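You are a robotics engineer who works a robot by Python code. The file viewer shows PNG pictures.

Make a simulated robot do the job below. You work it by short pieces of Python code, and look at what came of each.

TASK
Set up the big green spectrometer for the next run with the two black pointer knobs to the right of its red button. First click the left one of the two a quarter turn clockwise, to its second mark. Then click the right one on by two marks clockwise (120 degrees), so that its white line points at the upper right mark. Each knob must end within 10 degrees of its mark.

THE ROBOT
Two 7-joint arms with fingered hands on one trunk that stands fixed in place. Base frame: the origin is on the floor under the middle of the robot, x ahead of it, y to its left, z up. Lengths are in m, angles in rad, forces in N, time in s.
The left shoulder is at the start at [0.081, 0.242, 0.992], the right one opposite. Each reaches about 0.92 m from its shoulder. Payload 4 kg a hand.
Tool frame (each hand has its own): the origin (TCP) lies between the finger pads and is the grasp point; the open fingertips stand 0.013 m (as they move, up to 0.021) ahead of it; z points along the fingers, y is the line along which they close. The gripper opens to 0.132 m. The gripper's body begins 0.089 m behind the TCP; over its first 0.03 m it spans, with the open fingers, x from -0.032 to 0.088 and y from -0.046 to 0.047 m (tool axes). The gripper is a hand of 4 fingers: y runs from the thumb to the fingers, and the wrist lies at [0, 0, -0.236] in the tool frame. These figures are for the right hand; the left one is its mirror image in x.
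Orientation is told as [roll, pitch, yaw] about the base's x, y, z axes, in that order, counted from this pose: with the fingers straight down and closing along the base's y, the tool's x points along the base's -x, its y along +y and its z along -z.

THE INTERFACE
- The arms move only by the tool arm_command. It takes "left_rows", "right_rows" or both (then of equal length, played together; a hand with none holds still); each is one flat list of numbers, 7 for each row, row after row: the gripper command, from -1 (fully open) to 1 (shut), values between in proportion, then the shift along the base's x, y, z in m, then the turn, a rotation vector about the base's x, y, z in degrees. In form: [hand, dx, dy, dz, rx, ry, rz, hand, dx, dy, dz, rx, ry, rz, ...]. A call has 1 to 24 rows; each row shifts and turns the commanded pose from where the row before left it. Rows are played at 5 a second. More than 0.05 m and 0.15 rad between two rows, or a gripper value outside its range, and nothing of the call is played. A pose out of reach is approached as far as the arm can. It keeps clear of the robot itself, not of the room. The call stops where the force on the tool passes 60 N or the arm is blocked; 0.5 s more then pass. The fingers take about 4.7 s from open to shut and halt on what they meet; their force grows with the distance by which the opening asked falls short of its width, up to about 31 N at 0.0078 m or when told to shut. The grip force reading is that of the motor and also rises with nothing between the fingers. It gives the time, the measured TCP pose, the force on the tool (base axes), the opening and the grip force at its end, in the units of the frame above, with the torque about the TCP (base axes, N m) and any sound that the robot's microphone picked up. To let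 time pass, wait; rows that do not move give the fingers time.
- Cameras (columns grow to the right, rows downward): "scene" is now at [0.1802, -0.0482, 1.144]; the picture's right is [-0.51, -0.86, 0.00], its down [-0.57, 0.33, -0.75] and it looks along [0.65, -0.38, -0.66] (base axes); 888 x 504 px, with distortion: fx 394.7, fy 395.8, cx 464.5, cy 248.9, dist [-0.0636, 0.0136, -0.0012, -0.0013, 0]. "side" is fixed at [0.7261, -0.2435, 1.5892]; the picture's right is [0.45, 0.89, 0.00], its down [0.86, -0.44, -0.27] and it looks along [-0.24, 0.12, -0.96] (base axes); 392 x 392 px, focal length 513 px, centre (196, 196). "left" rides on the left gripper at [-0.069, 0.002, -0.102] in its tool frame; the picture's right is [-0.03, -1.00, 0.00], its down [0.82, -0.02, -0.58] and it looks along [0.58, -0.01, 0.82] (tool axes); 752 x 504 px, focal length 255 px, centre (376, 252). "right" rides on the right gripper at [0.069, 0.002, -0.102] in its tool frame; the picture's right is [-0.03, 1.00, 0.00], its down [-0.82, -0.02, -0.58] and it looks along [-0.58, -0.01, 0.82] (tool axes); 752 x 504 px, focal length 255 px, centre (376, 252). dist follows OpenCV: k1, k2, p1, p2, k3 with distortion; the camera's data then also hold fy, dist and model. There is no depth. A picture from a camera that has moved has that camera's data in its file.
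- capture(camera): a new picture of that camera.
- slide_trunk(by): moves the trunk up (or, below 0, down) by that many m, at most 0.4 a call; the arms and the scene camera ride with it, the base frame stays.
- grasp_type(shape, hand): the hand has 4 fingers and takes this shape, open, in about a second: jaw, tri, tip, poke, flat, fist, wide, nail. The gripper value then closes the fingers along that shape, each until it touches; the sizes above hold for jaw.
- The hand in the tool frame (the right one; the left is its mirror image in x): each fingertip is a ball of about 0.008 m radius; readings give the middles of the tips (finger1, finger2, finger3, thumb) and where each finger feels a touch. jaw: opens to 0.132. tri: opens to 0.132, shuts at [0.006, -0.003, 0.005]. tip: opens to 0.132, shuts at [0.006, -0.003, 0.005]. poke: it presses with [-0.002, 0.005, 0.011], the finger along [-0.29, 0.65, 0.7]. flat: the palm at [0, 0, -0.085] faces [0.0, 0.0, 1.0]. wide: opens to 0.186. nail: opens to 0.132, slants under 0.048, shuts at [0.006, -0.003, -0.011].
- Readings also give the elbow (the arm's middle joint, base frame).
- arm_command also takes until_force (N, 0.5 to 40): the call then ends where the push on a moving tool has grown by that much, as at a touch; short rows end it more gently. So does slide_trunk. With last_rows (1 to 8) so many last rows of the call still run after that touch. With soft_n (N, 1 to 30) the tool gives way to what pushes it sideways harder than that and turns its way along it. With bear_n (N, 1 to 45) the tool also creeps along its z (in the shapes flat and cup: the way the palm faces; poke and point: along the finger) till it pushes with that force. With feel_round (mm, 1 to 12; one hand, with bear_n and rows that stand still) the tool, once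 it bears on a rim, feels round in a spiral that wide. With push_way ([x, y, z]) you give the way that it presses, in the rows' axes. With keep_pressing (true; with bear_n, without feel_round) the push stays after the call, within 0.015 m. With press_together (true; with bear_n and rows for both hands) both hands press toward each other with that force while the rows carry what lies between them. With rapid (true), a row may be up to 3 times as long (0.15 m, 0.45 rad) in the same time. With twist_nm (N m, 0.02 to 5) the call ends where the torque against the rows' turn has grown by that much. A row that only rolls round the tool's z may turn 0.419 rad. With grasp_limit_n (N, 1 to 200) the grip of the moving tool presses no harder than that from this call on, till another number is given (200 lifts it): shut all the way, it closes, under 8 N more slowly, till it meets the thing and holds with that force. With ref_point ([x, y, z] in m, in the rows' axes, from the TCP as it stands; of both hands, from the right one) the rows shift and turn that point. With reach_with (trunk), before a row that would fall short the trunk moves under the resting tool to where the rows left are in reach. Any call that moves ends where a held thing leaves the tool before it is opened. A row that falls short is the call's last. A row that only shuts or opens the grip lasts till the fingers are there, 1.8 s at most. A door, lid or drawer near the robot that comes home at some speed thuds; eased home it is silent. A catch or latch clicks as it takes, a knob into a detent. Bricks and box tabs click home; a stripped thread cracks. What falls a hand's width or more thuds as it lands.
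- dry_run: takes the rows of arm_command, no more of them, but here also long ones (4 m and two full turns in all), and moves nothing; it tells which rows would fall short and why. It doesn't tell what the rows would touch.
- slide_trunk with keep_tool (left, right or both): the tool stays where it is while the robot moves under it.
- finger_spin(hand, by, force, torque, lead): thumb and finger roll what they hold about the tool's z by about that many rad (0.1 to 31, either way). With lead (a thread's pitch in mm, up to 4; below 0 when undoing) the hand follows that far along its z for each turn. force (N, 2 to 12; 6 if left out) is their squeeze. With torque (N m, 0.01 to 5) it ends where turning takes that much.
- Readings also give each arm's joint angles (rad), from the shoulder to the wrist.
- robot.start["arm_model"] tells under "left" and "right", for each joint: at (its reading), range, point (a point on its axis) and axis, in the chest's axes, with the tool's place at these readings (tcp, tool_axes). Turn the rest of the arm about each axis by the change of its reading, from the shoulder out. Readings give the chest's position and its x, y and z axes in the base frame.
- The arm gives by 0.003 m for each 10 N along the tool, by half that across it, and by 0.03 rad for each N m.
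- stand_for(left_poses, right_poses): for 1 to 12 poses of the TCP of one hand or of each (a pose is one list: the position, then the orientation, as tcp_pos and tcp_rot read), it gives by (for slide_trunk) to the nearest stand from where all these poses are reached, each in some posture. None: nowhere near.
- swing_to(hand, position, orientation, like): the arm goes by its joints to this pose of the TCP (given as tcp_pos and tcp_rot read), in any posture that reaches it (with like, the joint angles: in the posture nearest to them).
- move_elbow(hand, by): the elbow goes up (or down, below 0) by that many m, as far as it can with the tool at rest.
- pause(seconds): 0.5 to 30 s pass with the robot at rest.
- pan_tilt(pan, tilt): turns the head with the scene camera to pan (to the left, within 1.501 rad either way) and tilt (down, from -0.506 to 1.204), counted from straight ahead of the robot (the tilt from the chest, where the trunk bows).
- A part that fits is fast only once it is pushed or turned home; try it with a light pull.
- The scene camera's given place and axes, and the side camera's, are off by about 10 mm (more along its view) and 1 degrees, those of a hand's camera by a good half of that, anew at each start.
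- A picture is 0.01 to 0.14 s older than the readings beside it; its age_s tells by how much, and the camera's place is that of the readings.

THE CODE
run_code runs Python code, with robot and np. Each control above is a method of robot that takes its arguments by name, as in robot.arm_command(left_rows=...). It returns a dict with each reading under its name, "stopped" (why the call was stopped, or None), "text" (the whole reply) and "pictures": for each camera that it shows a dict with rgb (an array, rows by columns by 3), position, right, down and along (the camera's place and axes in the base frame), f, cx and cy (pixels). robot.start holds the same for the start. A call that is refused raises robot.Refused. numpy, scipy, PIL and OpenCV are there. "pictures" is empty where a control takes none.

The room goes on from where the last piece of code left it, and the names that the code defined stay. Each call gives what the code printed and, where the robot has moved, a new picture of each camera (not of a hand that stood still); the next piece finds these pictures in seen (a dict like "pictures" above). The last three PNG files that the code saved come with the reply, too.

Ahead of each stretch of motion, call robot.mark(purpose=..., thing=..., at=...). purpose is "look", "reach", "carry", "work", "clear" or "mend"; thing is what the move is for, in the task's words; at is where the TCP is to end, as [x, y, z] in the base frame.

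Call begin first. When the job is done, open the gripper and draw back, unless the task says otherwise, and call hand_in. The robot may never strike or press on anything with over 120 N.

Request:
begin()

```text
The code runs in /workdir/runs/start0.
t: 0.0
left_tcp_pos: [0.4536, 0.1287, 0.934]
left_tcp_rot: [0.001, 0.002, 0.0]
left_ft_force: [0.8, -0.2, 0.2]
left_ft_torque: [0.02, 0.02, -0.02]
left_gripper_width: 0.1317
left_grasp_force: 0.1
left_shape: jaw
left_fingertips: [[-0.0181, 0.0732, 0.0043], [0.0178, 0.0733, 0.0051], [0.0181, -0.0745, 0.0047], [-0.017, -0.0738, 0.0043]]
left_joint angles: [1.874, 0.588, -1.1, 1.97, -1.306, 2.011, -0.115]
left_elbow: [0.3905, 0.4153, 1.0261]
right_tcp_pos: [0.5574, -0.3259, 1.0216]
right_tcp_rot: [-0.001, 0.002, 0.001]
right_ft_force: [0.8, 0.1, -0.3]
right_ft_torque: [-0.03, -0.02, -0.01]
right_gripper_width: 0.1319
right_grasp_force: 0.0
right_shape: jaw
right_fingertips: [[0.0176, 0.0736, 0.0054], [-0.0179, 0.0741, 0.0051], [-0.0181, -0.074, 0.0049], [0.0185, -0.0739, 0.0053]]
right_joint angles: [2.288, 0.841, -1.517, 1.443, 1.855, -2.011, -0.895]
right_elbow: [0.3105, -0.4859, 1.1136]
trunk travel left (down, up): [-0.222, 0.533]
chest position: [0.0636, -0.0008, 0.9947]
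chest axes: [[0.9709, 0.0, -0.2394], [0.0, 1.0, 0.0], [0.2394, 0.0, 0.9709]]
head pan, tilt: [-0.531, 0.723]
at 0 s; pictures: scene, right, left, side
```

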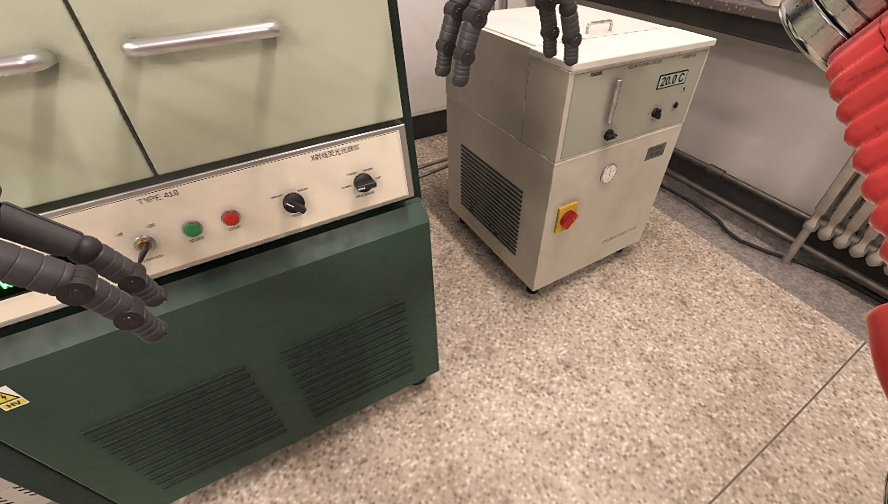

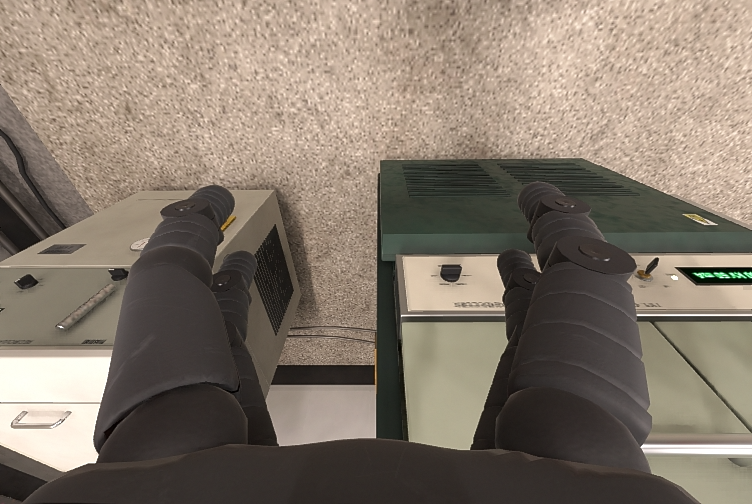

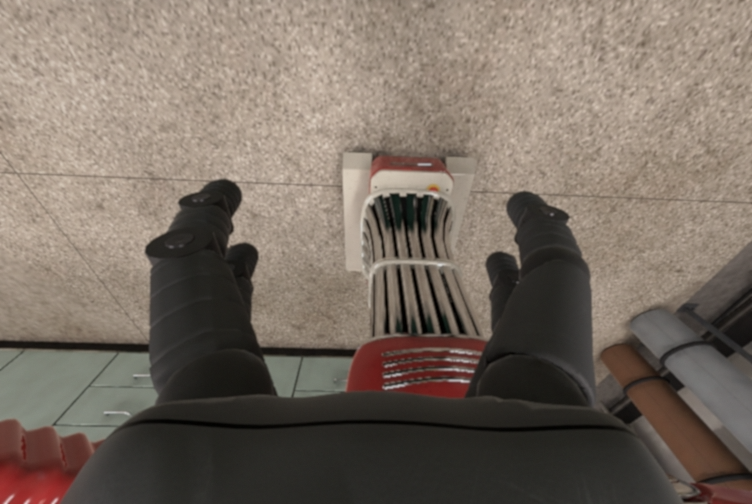

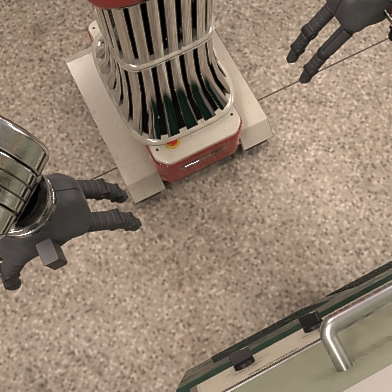

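```python
from PIL import Image
import cv2, json
S=robot.start
print(S.keys())
for k,p in S['pictures'].items():
    print(k,{a:(b if a!='rgb' else b.shape) for a,b in p.items()})
print(S['arm_model'])
def crop(p,box,sc,name):
    im=Image.fromarray(np.asarray(p['rgb']).astype('uint8')).crop(box)
    im=im.resize((im.width*sc,im.height*sc),Image.BICUBIC); im.save(name)
P=S['pictures']
crop(P['scene'],(250,140,420,240),7,'a.png')
crop(P['right'],(390,235,540,325),7,'b.png')
crop(P['side'],(200,280,392,392),6,'c.png')
```

```text
dict_keys(['stopped', 'text', 't', 'left_tcp_pos', 'left_tcp_rot', 'left_ft_force', 'left_ft_torque', 'left_gripper_width', 'left_grasp_force', 'left_shape', 'left_fingertips', 'left_joint angles', 'left_elbow', 'right_tcp_pos', 'right_tcp_rot', 'right_ft_force', 'right_ft_torque', 'right_gripper_width', 'right_grasp_force', 'right_shape', 'right_fingertips', 'right_joint angles', 'right_elbow', 'trunk travel left (down, up)', 'chest position', 'chest axes', 'head pan, tilt', 'pictures', 'arm_model'])
scene {'position': array([ 0.1802, -0.0482,  1.144 ]), 'right': array([-5.054e-01, -8.629e-01,  6.000e-04]), 'down': array([-0.5719,  0.3345, -0.7491]), 'along': array([ 0.6461, -0.3789, -0.6625]), 'f': 394.7, 'cx': 464.5, 'cy': 248.9, 'fy': 395.8, 'dist': array([-0.0636,  0.0136, -0.0012, -0.0013,  0.    ]), 'model': 'radial', 'age_s': 0.027, 'rgb': (504, 888, 3)}
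right {'position': array([ 0.4899, -0.3242,  1.1234]), 'right': array([2.510e-02, 9.997e-01, 5.000e-04]), 'down': array([ 0.816 , -0.0207,  0.5777]), 'along': array([ 0.5775, -0.0141, -0.8163]), 'f': 255.0, 'cx': 376.0, 'cy': 252.0, 'age_s': 0.025, 'rgb': (504, 752, 3)}
left {'position': array([0.5231, 0.1305, 1.0354]), 'right': array([ 2.460e-02, -9.997e-01, -6.000e-04]), 'down': array([-0.8152, -0.0204,  0.5788]), 'along': array([-0.5786, -0.0137, -0.8155]), 'f': 255.0, 'cx': 376.0, 'cy': 252.0, 'age_s': 0.035, 'rgb': (504, 752, 3)}
side {'position': array([ 0.7261, -0.2435,  1.5892]), 'right': array([0.4523, 0.8919, 0.    ]), 'down': array([ 0.8599, -0.4361, -0.2653]), 'along': array([-0.2366,  0.12  , -0.9642]), 'f': 513.1, 'cx': 196.0, 'cy': 196.0, 'age_s': 0.068, 'rgb': (392, 392, 3)}
{'left': {'at': [1.87536, 0.588, -1.09938, 1.97117, -1.30481, 2.01062, -0.11484], 'range': [[-1.15192, 2.96706], [-0.40143, 2.56563], [-2.56563, 2.56563], [0.03491, 2.51327], [-2.86234, 2.86234], [-2.00713, 2.00713], [-3.00197, 3.00197]], 'point': [[0.0185, 0.1704, 0.0013], [0.0185, 0.2424, 0.0013], [0.1027, 0.3013, 0.0278], [0.3094, 0.4157, 0.1077], [0.3359, 0.3287, 0.1676], [0.3356, 0.1292, 0.2649], [0.3488, 0.1292, 0.2115]], 'axis': [[0.0, -1.0, 0.0], [-0.3009, 0.0, 0.9537], [-0.7935, -0.5547, -0.2503], [0.5083, -0.3779, -0.7738], [0.0011, 0.8988, -0.4383], [0.9645, 0.1148, 0.2379], [-0.2395, 0.0, 0.9709]], 'slides': [False, False, False, False, False, False, False], 'tcp': [0.3922, 0.1291, 0.0354], 'tool_axes': [[-0.9709, -0.0002, -0.2395], [-0.0002, 1.0, -0.0001], [0.2395, 0.0, -0.9709]]}, 'right': {'at': [2.28865, 0.84038, -1.51617, 1.44321, 1.85494, -2.01097, -0.8957], 'range': [[-1.15192, 2.96706], [-0.40143, 2.56563], [-2.56563, 2.56563], [0.03491, 2.51327], [-2.86234, 2.86234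], [-2.00713, 2.00713], [-3.00197, 3.00197]], 'point': [[0.0185, -0.1704, 0.0013], [0.0185, -0.2424, 0.0013], [0.0718, -0.3214, 0.0479], [0.2122, -0.4852, 0.173], [0.2864, -0.4515, 0.2452], [0.4159, -0.3259, 0.3745], [0.4291, -0.326, 0.3211]], 'axis': [[0.0, -1.0, 0.0], [0.6586, 0.0, -0.7525], [0.502, -0.7449, 0.4394], [-0.6882, -0.0364, 0.7246], [0.5834, 0.5659, 0.5825], [0.6069, -0.7804, 0.1503], [0.2396, -0.0006, -0.9709]], 'slides': [False, False, False, False, False, False, False], 'tcp': [0.4726, -0.3261, 0.1451], 'tool_axes': [[-0.9709, -0.0003, -0.2396], [-0.0002, 1.0, -0.0007], [0.2396, -0.0006, -0.9709]]}}
at 0 s; pictures: a.png, b.png, c.png
```

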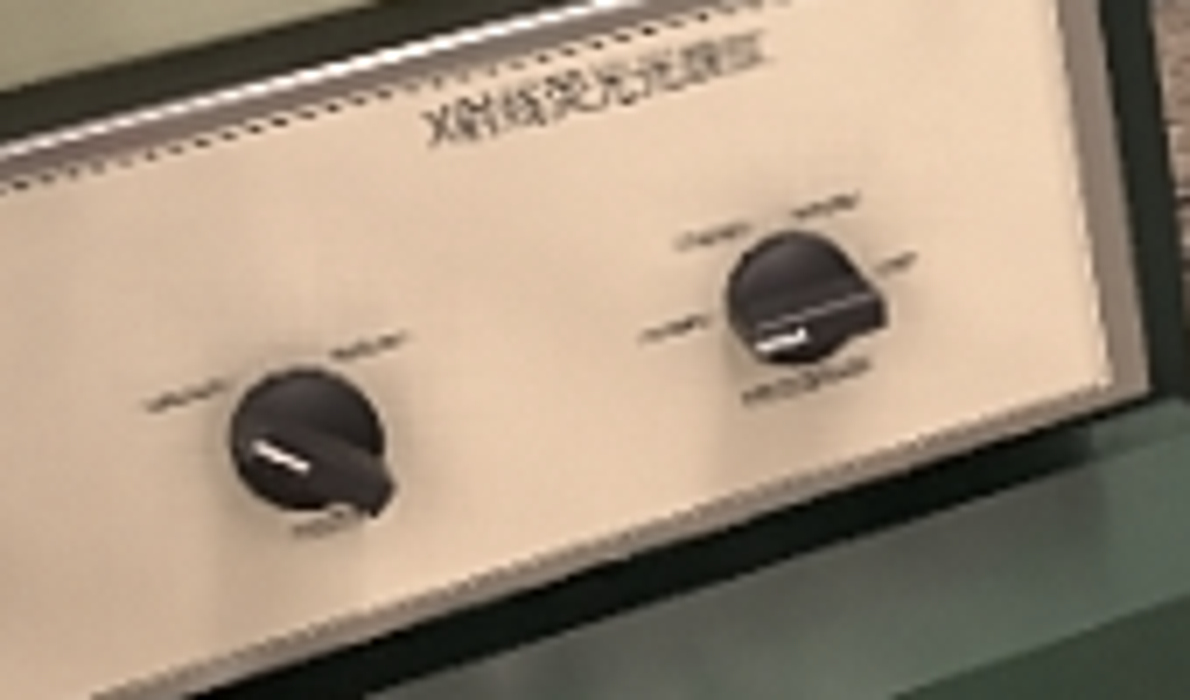

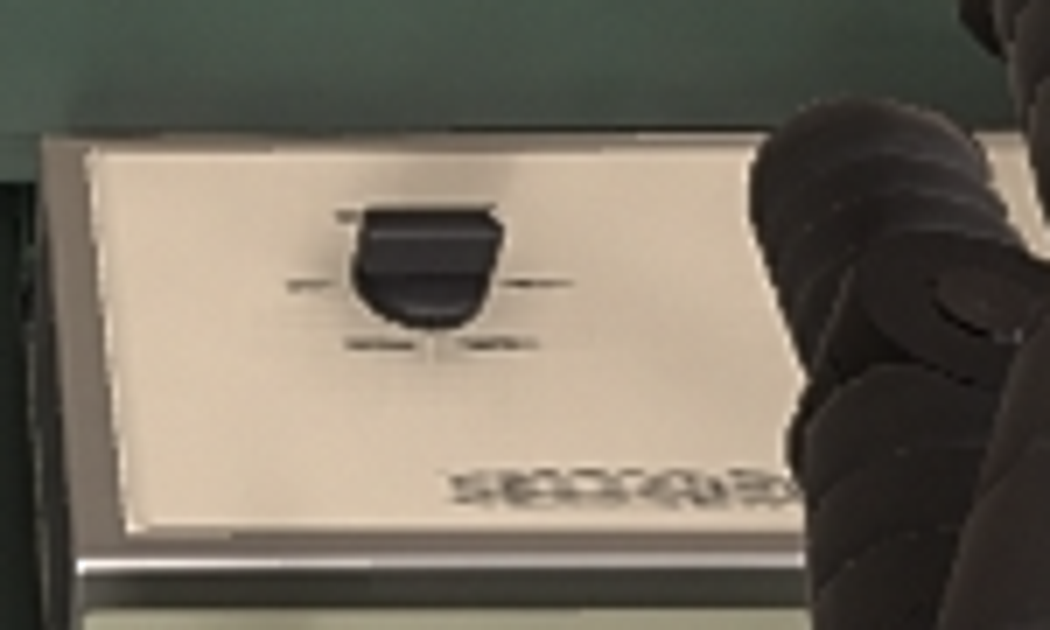

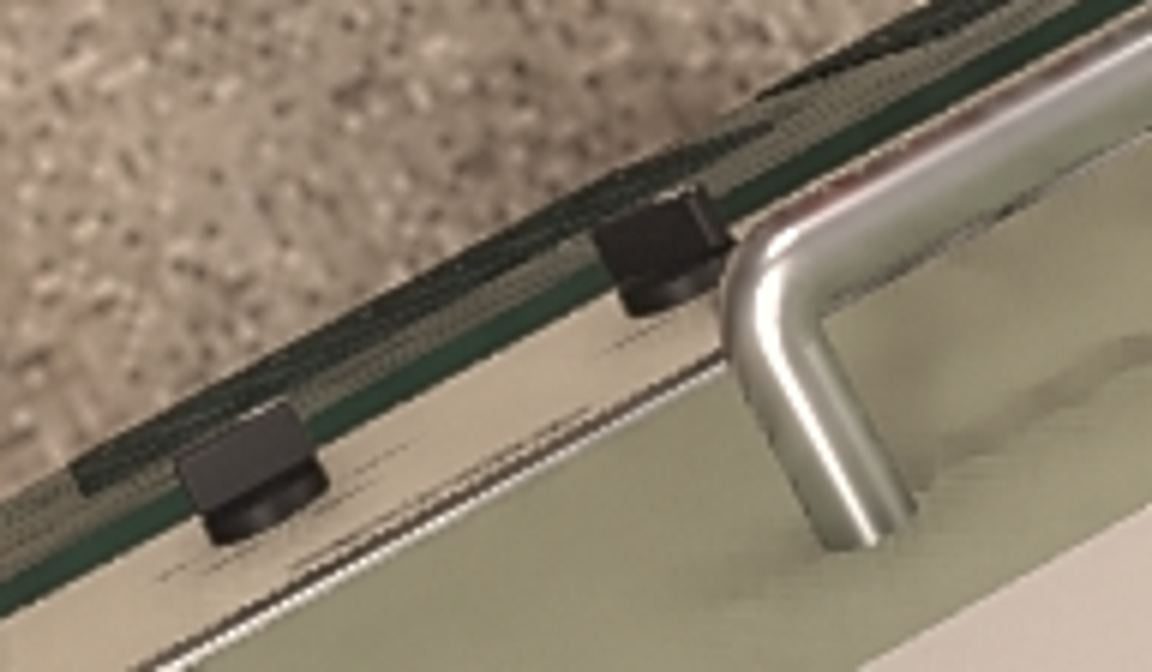

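```python
def ray(p,u,v):
    f=p['f'];fy=p.get('fy',f)
    if 'dist' in p:
        K=np.array([[f,0,p['cx']],[0,fy,p['cy']],[0,0,1]])
        x,y=cv2.undistortPoints(np.array([[[u,v]]],float),K,np.array(p['dist']))[0,0]
    else: x,y=(u-p['cx'])/f,(v-p['cy'])/fy
    d=p['along']+x*p['right']+y*p['down']
    return np.array(p['position']),d/np.linalg.norm(d)
def proj(p,X):
    X=np.atleast_2d(X)-p['position']
    c=np.stack([X@p['right'],X@p['down'],X@p['along']],1)
    f=p['f'];fy=p.get('fy',f)
    K=np.array([[f,0,p['cx']],[0,fy,p['cy']],[0,0,1]])
    return cv2.projectPoints(c,np.zeros(3),np.zeros(3),K,np.array(p.get('dist',np.zeros(5)),float))[0][:,0]
def tri(rs):
    A=np.zeros((3,3));b=np.zeros(3)
    for o,d in rs:
        M=np.eye(3)-np.outer(d,d);A+=M;b+=M@o
    X=np.linalg.solve(A,b)
    return X.round(4),[round(float(np.linalg.norm(np.cross(X-o,d))),4) for o,d in rs]
sc=lambda u,v:ray(P['scene'],250+u/7,140+v/7)
rc=lambda u,v:ray(P['right'],390+u/7,235+v/7)
sd=lambda u,v:ray(P['side'],200+u/6,280+v/6)
print('R bar front',tri([sc(822,330),rc(430,220),sd(232,430)]),tri([sc(822,330),rc(430,220)]),tri([sc(822,330),sd(232,430)]))
print('L bar front',tri([sc(320,475),sd(645,210)]))
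print('panel corner low right',tri([sc(1110,385),rc(90,150)]))
print('panel corner up right',tri([ray(P['scene'],399,130),rc(130,530)]))
print('toggle base',tri([ray(P['scene'],144,244),ray(P['right'],645,275)]))
print('marks',tri([sc(897,263),rc(310,285)]),tri([sc(675,328),rc(538,284)]),tri([sc(826,206),rc(380,345)]),tri([sc(713,236),rc(500,344)]))
print('handle',tri([ray(P['scene'],275,28),sd(770,270)]))
crop(P['scene'],(0,0,450,300),3,'a.png')
```

```text
R bar front (array([ 0.7746, -0.197 ,  0.7684]), [0.0021, 0.001, 0.0021]) (array([ 0.7745, -0.1981,  0.7685]), [0.0012, 0.0012]) (array([ 0.7742, -0.1968,  0.7681]), [0.002, 0.002])
L bar front (array([ 0.7749, -0.074 ,  0.7682]), [0.0007, 0.0007])
panel corner low right (array([ 0.7897, -0.2788,  0.7156]), [0.0009, 0.0009])
panel corner up right (array([ 0.8044, -0.28  ,  0.8431]), [0.0006, 0.0006])
toggle base (array([0.7983, 0.1492, 0.7722]), [0.0029, 0.0029])
marks (array([ 0.7957, -0.2261,  0.7681]), [0.0012, 0.0012]) (array([ 0.7971, -0.1667,  0.7673]), [0.0016, 0.0016]) (array([ 0.7998, -0.2115,  0.7872]), [0.0011, 0.0011]) (array([ 0.7993, -0.1816,  0.7879]), [0.0012, 0.0012])
handle (array([ 0.7777, -0.1162,  1.0312]), [0.0028, 0.0028])
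at 0 s; pictures: a.png
```

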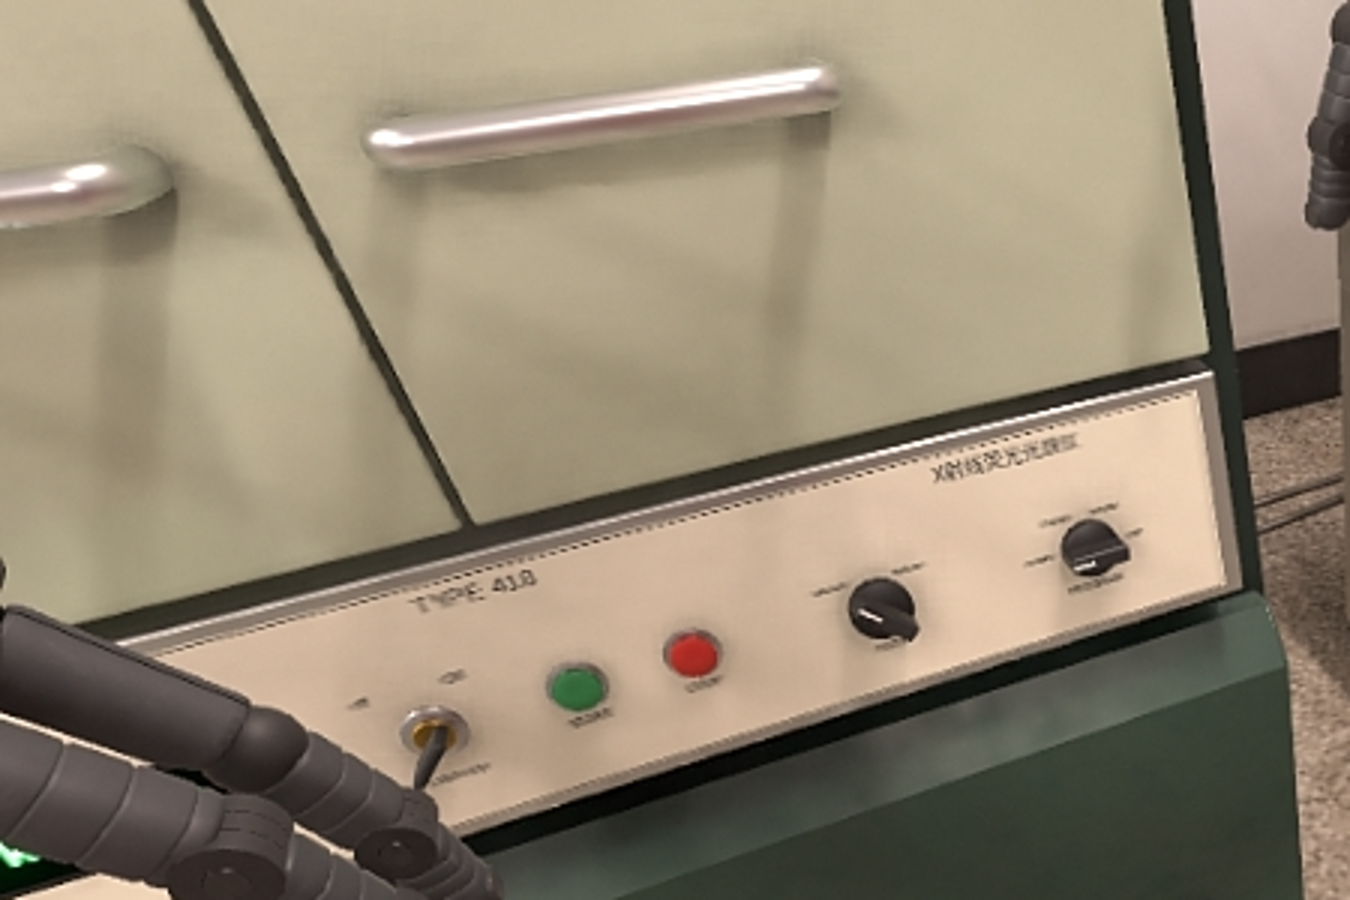

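```python
from scipy.spatial.transform import Rotation as Rot
from scipy.optimize import least_squares
tilt=np.radians(7)
n_in=np.array([np.cos(tilt),0,-np.sin(tilt)]); up=np.array([np.sin(tilt),0,np.cos(tilt)]); rt=np.array([0,-1.,0])
O=np.array([0.7965,-0.1965,0.7675])
def hit(r,h=0,O=O,n=n_in):
    o,d=r; t=((O-h*n-o)@n)/(d@n); return o+t*d
def rect(p,c,h,w,hh,res=0.0002):
    a=np.arange(-w,w,res);b=np.arange(hh,-hh,-res)
    A,B=np.meshgrid(a,b)
    X=c-h*n_in+A.reshape(-1,1)*rt+B.reshape(-1,1)*up
    uv=proj(p,X).reshape(len(b),len(a),2).astype('float32')
    return cv2.remap(np.asarray(p['rgb']).astype('uint8'),uv[...,0]-0.5,uv[...,1]-0.5,cv2.INTER_CUBIC)
c=O+np.array([0,0.06,0])
Image.fromarray(np.vstack([rect(P['scene'],c,0,0.15,0.05),rect(P['scene'],c,0.023,0.15,0.05)])).save('a.png')
# side view sizes at z=0.775
def hz(r,z): o,d=r; return (o+d*(z-o[2])/d[2]).round(4)
for nm,uv in dict(barfR=(174,462),barfL=(290,402),barbR=(200,515),barbL=(316,455),skR=(215,545),skL=(330,485)).items(): print(nm,hz(sd(*uv),0.773))
# lower cabinet edge
print(tri([ray(P['scene'],429,221),ray(P['right'],381,234)]))
print(tri([ray(P['scene'],439,372),ray(P['right'],380,160)]))
# panel lower and upper edges
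for uv in [(408,195),(330,219.5),(160,274)]: print(hit(ray(P['scene'],*uv)).round(4))
AM=S['arm_model']['right']
def fk(q,R=S):
    C=np.array(R['chest axes']).T; c0=np.array(R['chest position'])
    M=np.eye(3);t=np.zeros(3);pts=[]
    for i in range(7):
        a=np.array(AM['axis'][i]);a=a/np.linalg.norm(a);p=np.array(AM['point'][i])
        pts.append(c0+C@(M@p+t))
        Ri=Rot.from_rotvec(a*(q[i]-AM['at'][i])).as_matrix()
        t=M@(p-Ri@p)+t;M=M@Ri
    return c0+C@(M@np.array(AM['tcp'])+t), C@M@np.array(AM['tool_axes']).T, np.array(pts)
print(fk(S['right_joint angles']))
def Rtool(phi):
    ph=np.radians(phi); x=np.cos(ph)*up+np.sin(ph)*rt; z=n_in; return np.stack([x,np.cross(z,x),z],1)
R0=np.diag([-1.,1,-1])
def rpy(R): return Rot.from_matrix(R@R0.T).as_euler('xyz')
def Rof(e): return Rot.from_euler('xyz',e).as_matrix()@R0
lo,hi=np.array(AM['range']).T
def ik(p,R,q0,w=0.01):
    def f(q):
        a,B,_=fk(q); return np.r_[(a-p)*5,Rot.from_matrix(B@R.T).as_rotvec(),w*(q-q0)]
    r=least_squares(f,np.clip(q0,lo+1e-3,hi-1e-3),bounds=(lo,hi)); return r.x,np.linalg.norm(r.fun[:6])
p0=np.array(S['right_tcp_pos']);Rs=Rof(S['right_tcp_rot'])
for phi in (135,-45):
    q=np.array(S['right_joint angles']); p1=np.array([0.70,-0.074,0.777]); rv=Rot.from_matrix(Rtool(phi)@Rs.T).as_rotvec()
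    print(phi,np.degrees(rv))
    for s in np.linspace(0,1,21)[1:]:
        q,e=ik(p0+(p1-p0)*s,Rot.from_rotvec(rv*s).as_matrix()@Rs,q)
        if round(s*20)%4==0: print(q.round(2),round(e,3),fk(q)[2][3].round(3))
    print(robot.dry_run(right_rows=[-1,*(p1-p0),*np.degrees(rv)])['text'])
```

```text
barfR [ 0.7747 -0.2119  0.773 ]
barfL [ 0.7751 -0.1788  0.773 ]
barbR [ 0.7889 -0.212   0.773 ]
barbL [ 0.7894 -0.1791  0.773 ]
skR [ 0.7969 -0.212   0.773 ]
skL [ 0.7974 -0.1794  0.773 ]
(array([ 0.7866, -0.319 ,  0.6372]), [0.0018, 0.0018])
(array([ 0.7866, -0.3139,  0.0537]), [0.0011, 0.0011])
[ 0.79   -0.2785  0.7149]
[ 0.79   -0.1246  0.7147]
[0.7899 0.1515 0.7142]
(array([ 0.55717037, -0.32730629,  1.0218663 ]), array([[-1.00000554e+00,  1.29913254e-03, -1.13983887e-03],
       [ 1.36190528e-03,  9.99999167e-01, -6.79323543e-04],
       [ 1.13873280e-03, -7.12480210e-04, -1.00000637e+00]]), array([[ 0.08187287, -0.1712    ,  0.99153327],
       [ 0.08187287, -0.2432    ,  0.99153327],
       [ 0.14475545, -0.32224388,  1.02395382],
       [ 0.31099817, -0.48615952,  1.11162472],
       [ 0.40042357, -0.45254236,  1.16384269],
       [ 0.55735397, -0.32708742,  1.25816468],
       [ 0.55731245, -0.32719181,  1.20315856]]))
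135 [-32.34914092 -78.47455234  36.72734141]
[ 2.23  0.85 -1.54  1.74  1.62 -1.76 -0.82] 0.0 [ 0.316 -0.488  1.096]
[ 2.15  0.81 -1.61  1.97  1.28 -1.58 -0.7 ] 0.0 [ 0.334 -0.478  1.079]
[ 2.04  0.71 -1.74  2.08  0.83 -1.48 -0.55] 0.0 [ 0.363 -0.452  1.052]
[ 1.91  0.57 -1.9   2.05  0.33 -1.47 -0.42] 0.0 [ 0.394 -0.411  1.011]
[ 1.77  0.41 -2.07  1.85 -0.12 -1.46 -0.32] 0.0 [ 0.416 -0.358  0.961]
every row is in reach
right fingertips at the last pose, as now bent (base frame): [[0.696, -0.035, 0.713], [0.699, -0.009, 0.738], [0.712, -0.114, 0.842], [0.709, -0.139, 0.816]]
-45 [  93.71107145  -38.89314383 -106.09034666]
[ 2.16  0.97 -1.47  1.63  1.9  -1.6  -0.47] 0.0 [ 0.293 -0.517  1.071]
[ 2.01  1.09 -1.49  1.88  1.72 -1.1   0.02] 0.0 [ 0.269 -0.542  1.031]
[ 1.77  1.08 -1.48  2.09  1.02 -0.75  0.89] 0.0 [ 0.275 -0.541  0.985]
[ 1.32  0.84 -1.29  2.11  0.12 -0.97  1.72] 0.0 [ 0.314 -0.487  0.879]
[ 1.08  0.46 -1.23  1.85 -0.45 -1.26  2.17] 0.0 [ 0.334 -0.373  0.779]
every row is in reach
right fingertips at the last pose, as now bent (base frame): [[0.712, -0.114, 0.842], [0.709, -0.139, 0.816], [0.696, -0.035, 0.713], [0.7, -0.009, 0.738]]
at 0 s; pictures: scene, side, a.png
```

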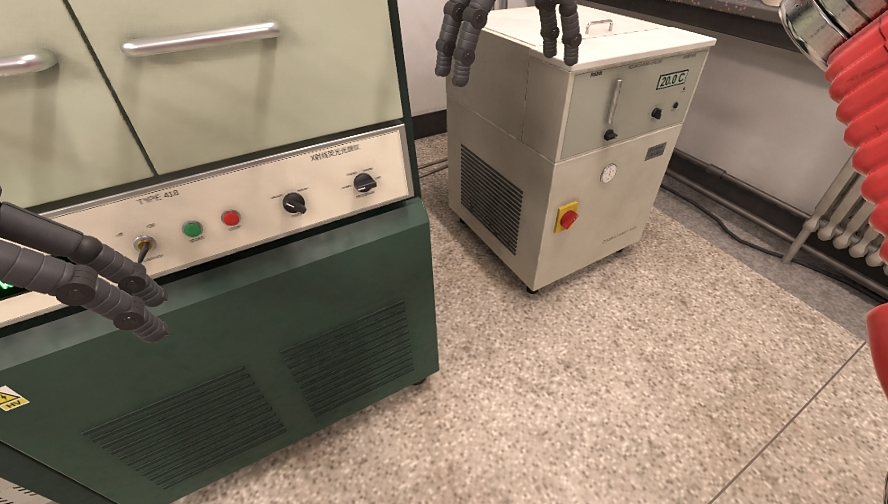

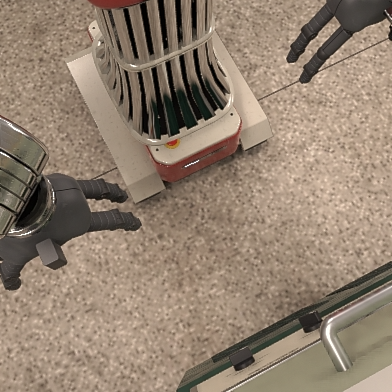

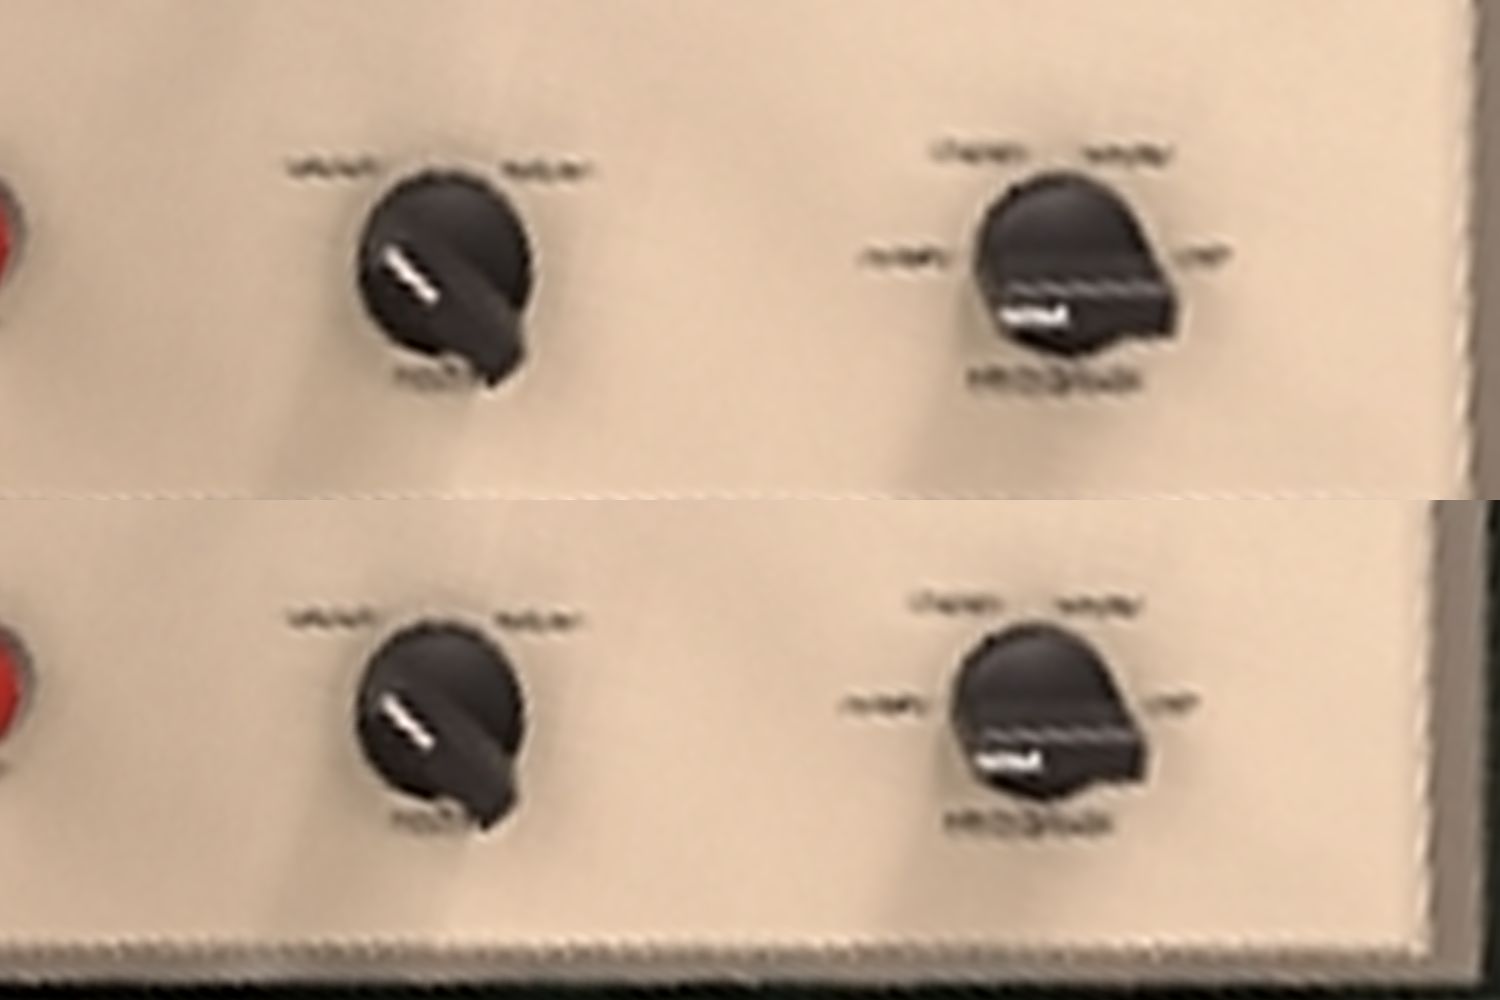

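```python
KL=np.array([0.7965,-0.0745,0.7665]); KR=np.array([0.7965,-0.1965,0.7665])
robot.mark(purpose="reach",thing="left black pointer knob",at=list(KL-0.022*n_in))
r=robot.grasp_type(shape='tip',hand='right')
print(r['text'])
```

```text
t: 0.9
left_tcp_pos: [0.4532, 0.1287, 0.9341]
left_tcp_rot: [0.001, 0.002, 0.0]
left_ft_force: [1.4, 0.1, 0.1]
left_ft_torque: [-0.01, -0.03, -0.01]
left_gripper_width: 0.1317
left_grasp_force: 0.1
left_shape: jaw
left_fingertips: [[-0.0181, 0.0732, 0.0043], [0.0178, 0.0733, 0.0051], [0.0181, -0.0745, 0.0047], [-0.017, -0.0738, 0.0043]]
left_joint angles: [1.874, 0.588, -1.1, 1.972, -1.304, 2.011, -0.113]
left_elbow: [0.3905, 0.4153, 1.0261]
right_tcp_pos: [0.5572, -0.3258, 1.0214]
right_tcp_rot: [-0.001, 0.002, 0.001]
right_ft_force: [0.1, -0.5, -0.3]
right_ft_torque: [0.0, 0.02, 0.04]
right_gripper_width: 0.1319
right_grasp_force: 0.0
right_shape: tip
right_fingertips: [[0.0176, 0.0736, 0.0054], [-0.0179, 0.0741, 0.0051], [-0.0181, -0.074, 0.0049], [0.0185, -0.0739, 0.0053]]
right_joint angles: [2.288, 0.841, -1.517, 1.443, 1.855, -2.012, -0.895]
right_elbow: [0.3119, -0.4841, 1.1128]
trunk travel left (down, up): [-0.222, 0.533]
chest position: [0.0636, -0.0008, 0.9947]
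chest axes: [[0.9709, 0.0, -0.2395], [0.0, 1.0, 0.0], [0.2395, 0.0, 0.9709]]
head pan, tilt: [-0.531, 0.723]
at 1 s; pictures: scene, side
```

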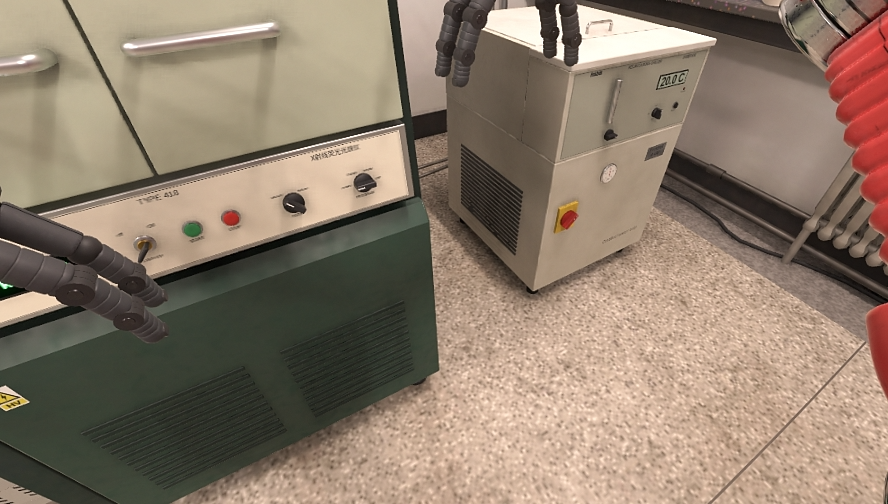

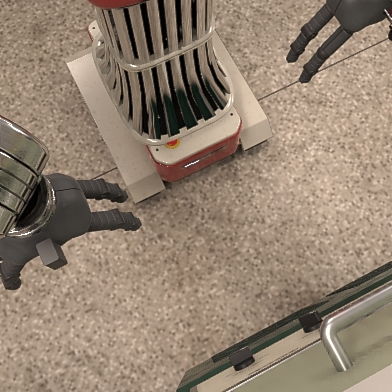

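```python
cur=dict(p=np.array(r['right_tcp_pos']),R=Rof(r['right_tcp_rot']),g=-1.0)
def rows_to(p1,R1,g1,n,ease=True):
    s=np.linspace(0,1,n+1); e=(1-np.cos(np.pi*s))/2 if ease else s
    rv=np.degrees(Rot.from_matrix(R1@cur['R'].T).as_rotvec()); dp=p1-cur['p']; rows=[]
    for i in range(n):
        d=e[i+1]-e[i]; rows+=[float(cur['g']+(g1-cur['g'])*s[i+1]),*map(float,dp*d),*map(float,rv*d)]
    return rows
def show(r):
    print('\n'.join(l for l in r['text'].split('\n') if not l.startswith('left_') and not l.startswith('chest') and not l.startswith('head')));print('stopped',r['stopped'])
def go(p1,R1,g1,n,**kw):
    r=robot.arm_command(right_rows=rows_to(p1,R1,g1,n),**kw)
    cur.update(p=np.array(p1),R=R1,g=g1); show(r); return r
r1=go(KL-0.085*n_in,Rtool(135),0.35,20)
```

```text
t: 6.1
right_tcp_pos: [0.7114, -0.0761, 0.7779]
right_tcp_rot: [-1.398, -0.778, 1.452]
right_ft_force: [-0.7, 1.5, -0.5]
right_ft_torque: [-0.02, 0.01, 0.03]
right_gripper_width: 0.0419
right_grasp_force: 0.1
right_shape: tip
right_fingertips: [[0.0179, 0.0288, 0.0053], [-0.0184, 0.0289, 0.0055], [-0.0181, -0.0286, 0.005], [0.0183, -0.0293, 0.0048]]
right_joint angles: [1.831, 0.377, -2.138, 1.822, -0.08, -1.426, -0.25]
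right_elbow: [0.4213, -0.3484, 0.9818]
right joints allow a turn about the tool's z of: [4.887, -3.142]
trunk travel left (down, up): [-0.222, 0.533]
stopped None
at 6 s; pictures: scene, right, side
```

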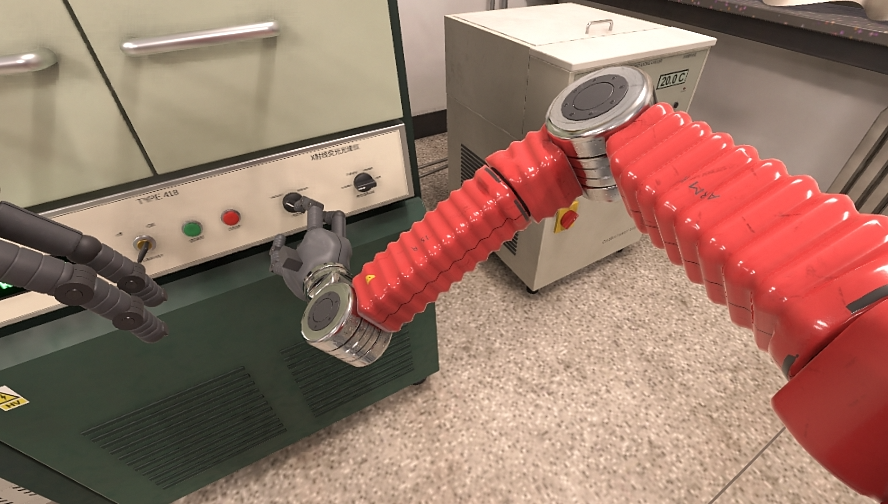

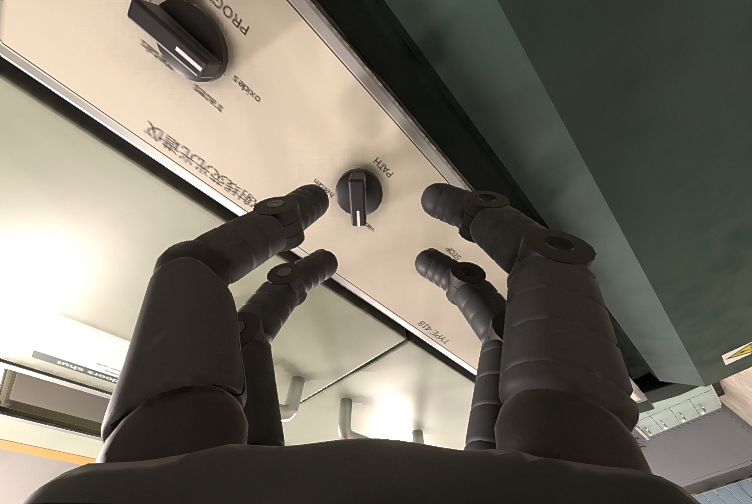

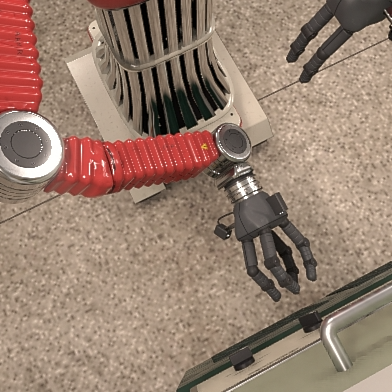

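```python
P1=dict(seen)
print({a:b for a,b in P1['right'].items() if a!='rgb'})
def tips(r): return np.array(r['right_tcp_pos'])+np.array(r['right_fingertips'])@Rof(r['right_tcp_rot']).T
def cropm(p,box,s,name,pts=None,rad=None,gamma=0.6,lines=None):
    a=(255*(np.asarray(p['rgb'])/255.)**gamma).astype('uint8')
    im=Image.fromarray(a).crop(box); im=np.array(im.resize((im.width*s,im.height*s),Image.BICUBIC))
    if pts is not None:
        for X in pts:
            uv=(proj(p,X)[0]-box[:2])*s
            rr=3 if rad is None else rad*p['f']/((X-p['position'])@p['along'])*s
            cv2.circle(im,tuple(int(round(x)) for x in uv),int(rr),(0,255,0),1)
    if lines is not None:
        for L in lines:
            uv=(proj(p,np.array(L))-box[:2])*s
            cv2.polylines(im,[uv.round().astype('int32')],False,(255,0,0),1)
    Image.fromarray(im).save(name)
cropm(P1['right'],(280,150,470,295),7,'a.png',tips(r1),0.008)
cropm(P1['right'],(110,0,280,120),7,'b.png')
cropm(P1['side'],(220,250,340,375),9,'c.png',tips(r1),0.008)
```

```text
{'position': array([ 0.6057, -0.1228,  0.7399]), 'right': array([-0.0864,  0.7257, -0.6827]), 'down': array([-0.5025,  0.5599,  0.6588]), 'along': array([0.8603, 0.3999, 0.3162]), 'f': 255.0, 'cx': 376.0, 'cy': 252.0, 'age_s': 0.048}
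at 6 s; pictures: a.png, b.png, c.png
```

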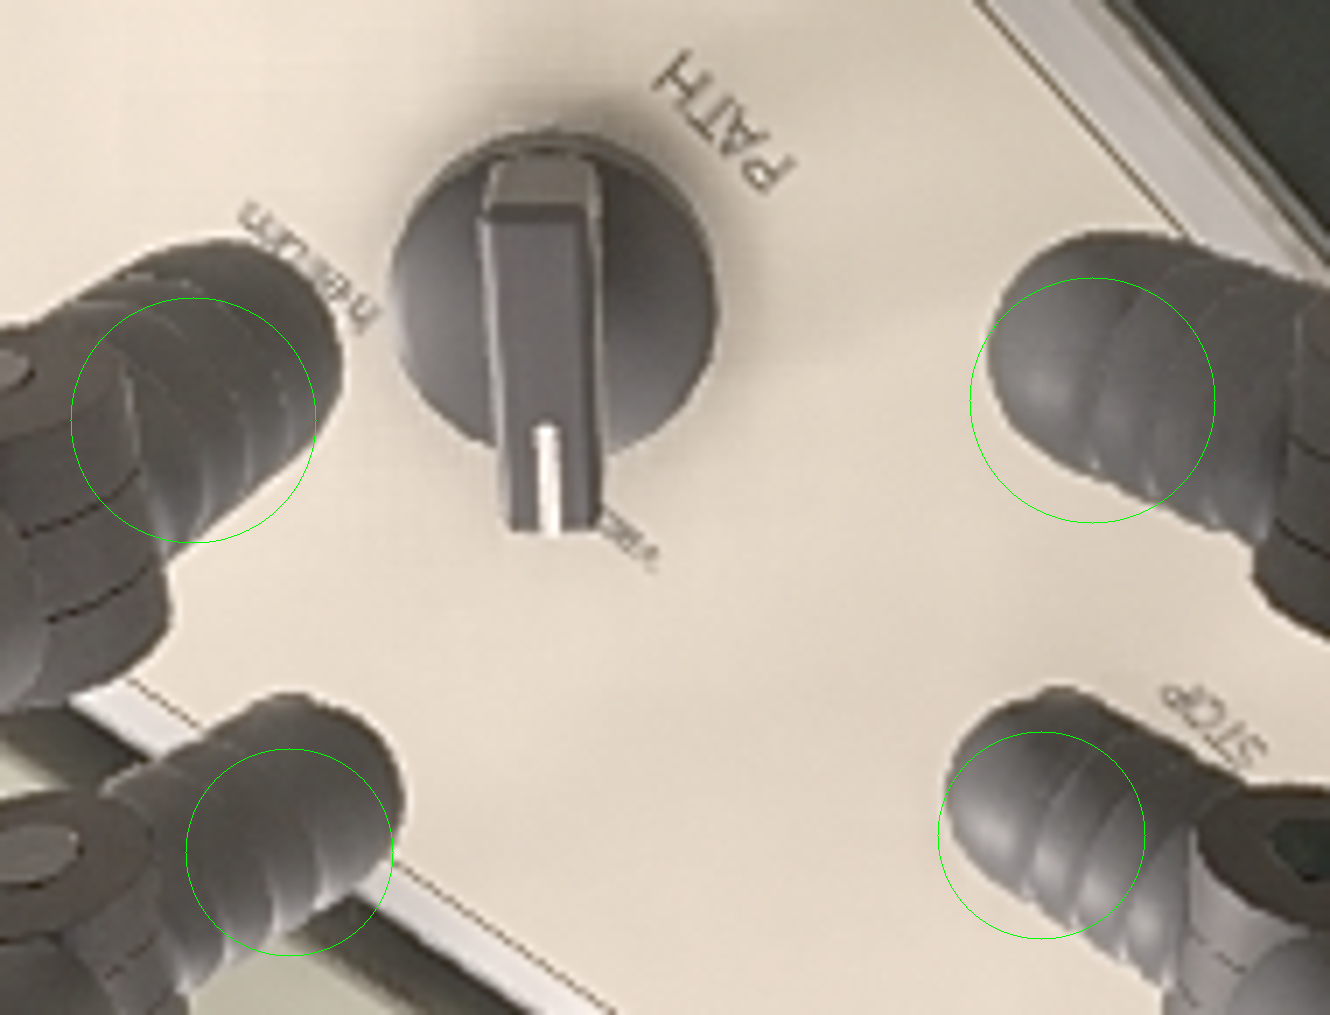

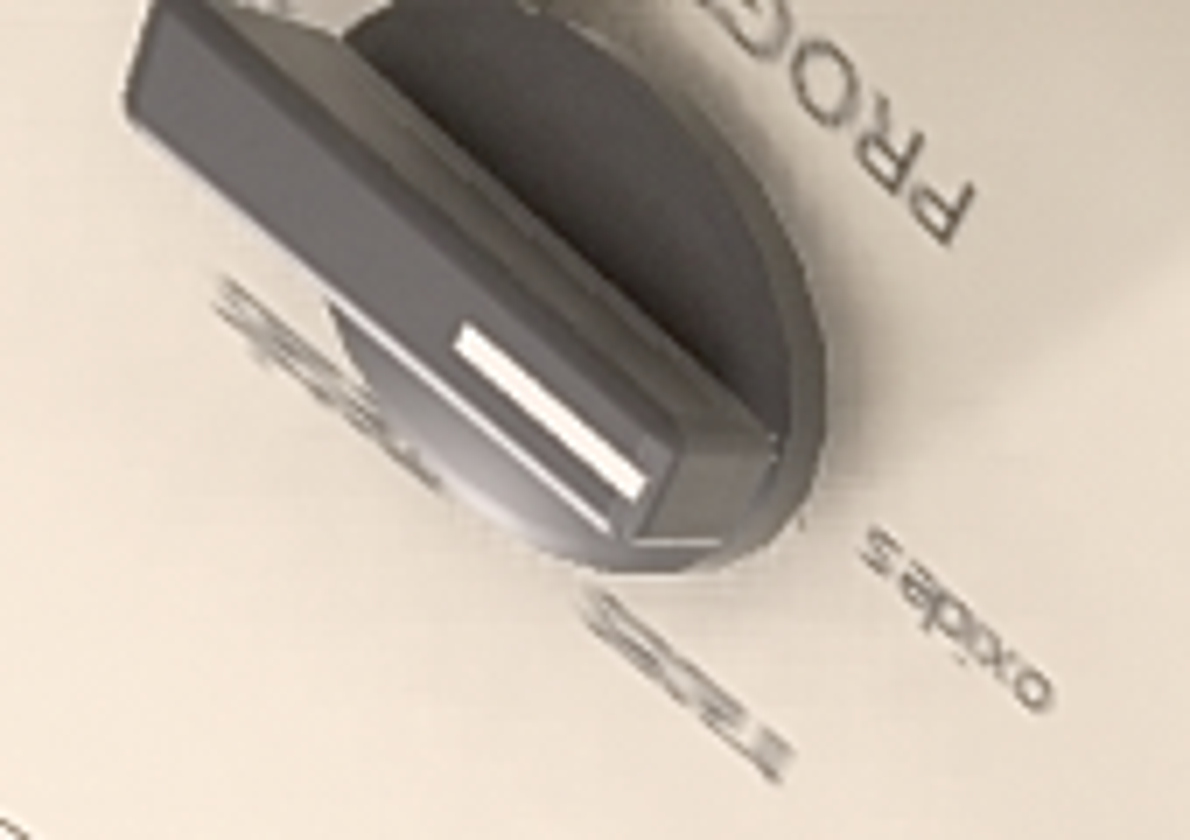

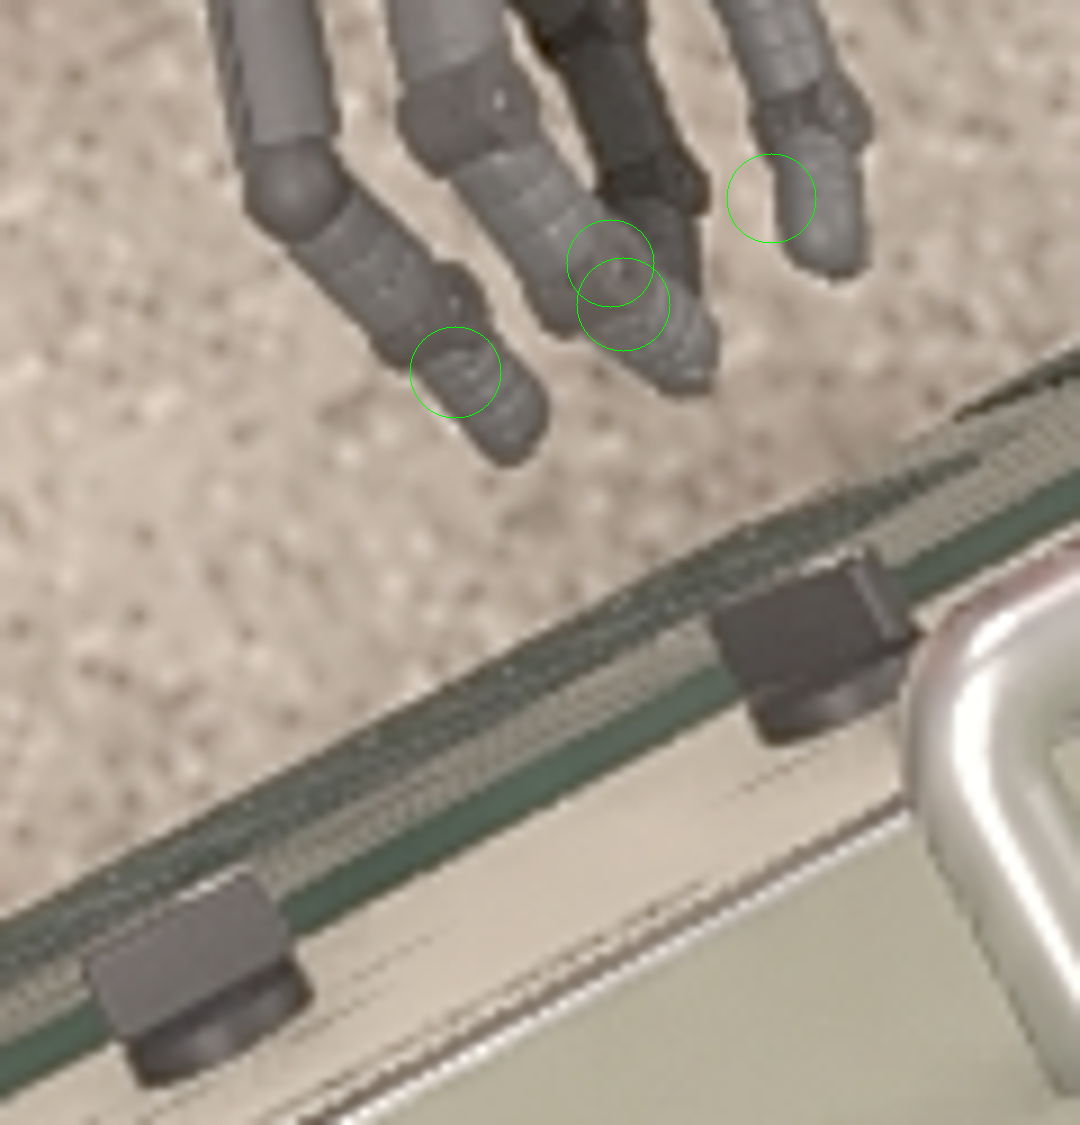

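```python
def tipsL(r): return np.array(r['left_tcp_pos'])+np.array(r['left_fingertips'])@Rof(r['left_tcp_rot']).T
def tile(items,name,cols):
    ims=[]
    for p,box,s,pts in items:
        cropm(p,box,s,'/tmp/t.jpg',pts,0.008); ims.append(np.array(Image.open('/tmp/t.jpg')))
    Image.fromarray(np.vstack([np.hstack(ims[i:i+cols]) for i in range(0,len(ims),cols)])).save(name)
T0=np.vstack([tips(S),tipsL(S)])
tile([(P['right'],(180,175,280,300),7,T0[:4]),(P['right'],(480,175,580,300),7,T0[:4])],'a.png',2)
tile([(P['scene'],(420,30,490,100),8,T0),(P['scene'],(525,10,595,80),8,T0),(P['scene'],(115,278,185,348),8,T0),(P['scene'],(265,185,335,255),8,tips(r1))],'b.png',2)
tile([(P['side'],(90,175,160,245),8,T0),(P['side'],(270,25,340,95),8,T0)],'c.png',2)
```

```text
at 6 s; pictures: a.png, b.png, c.png
```

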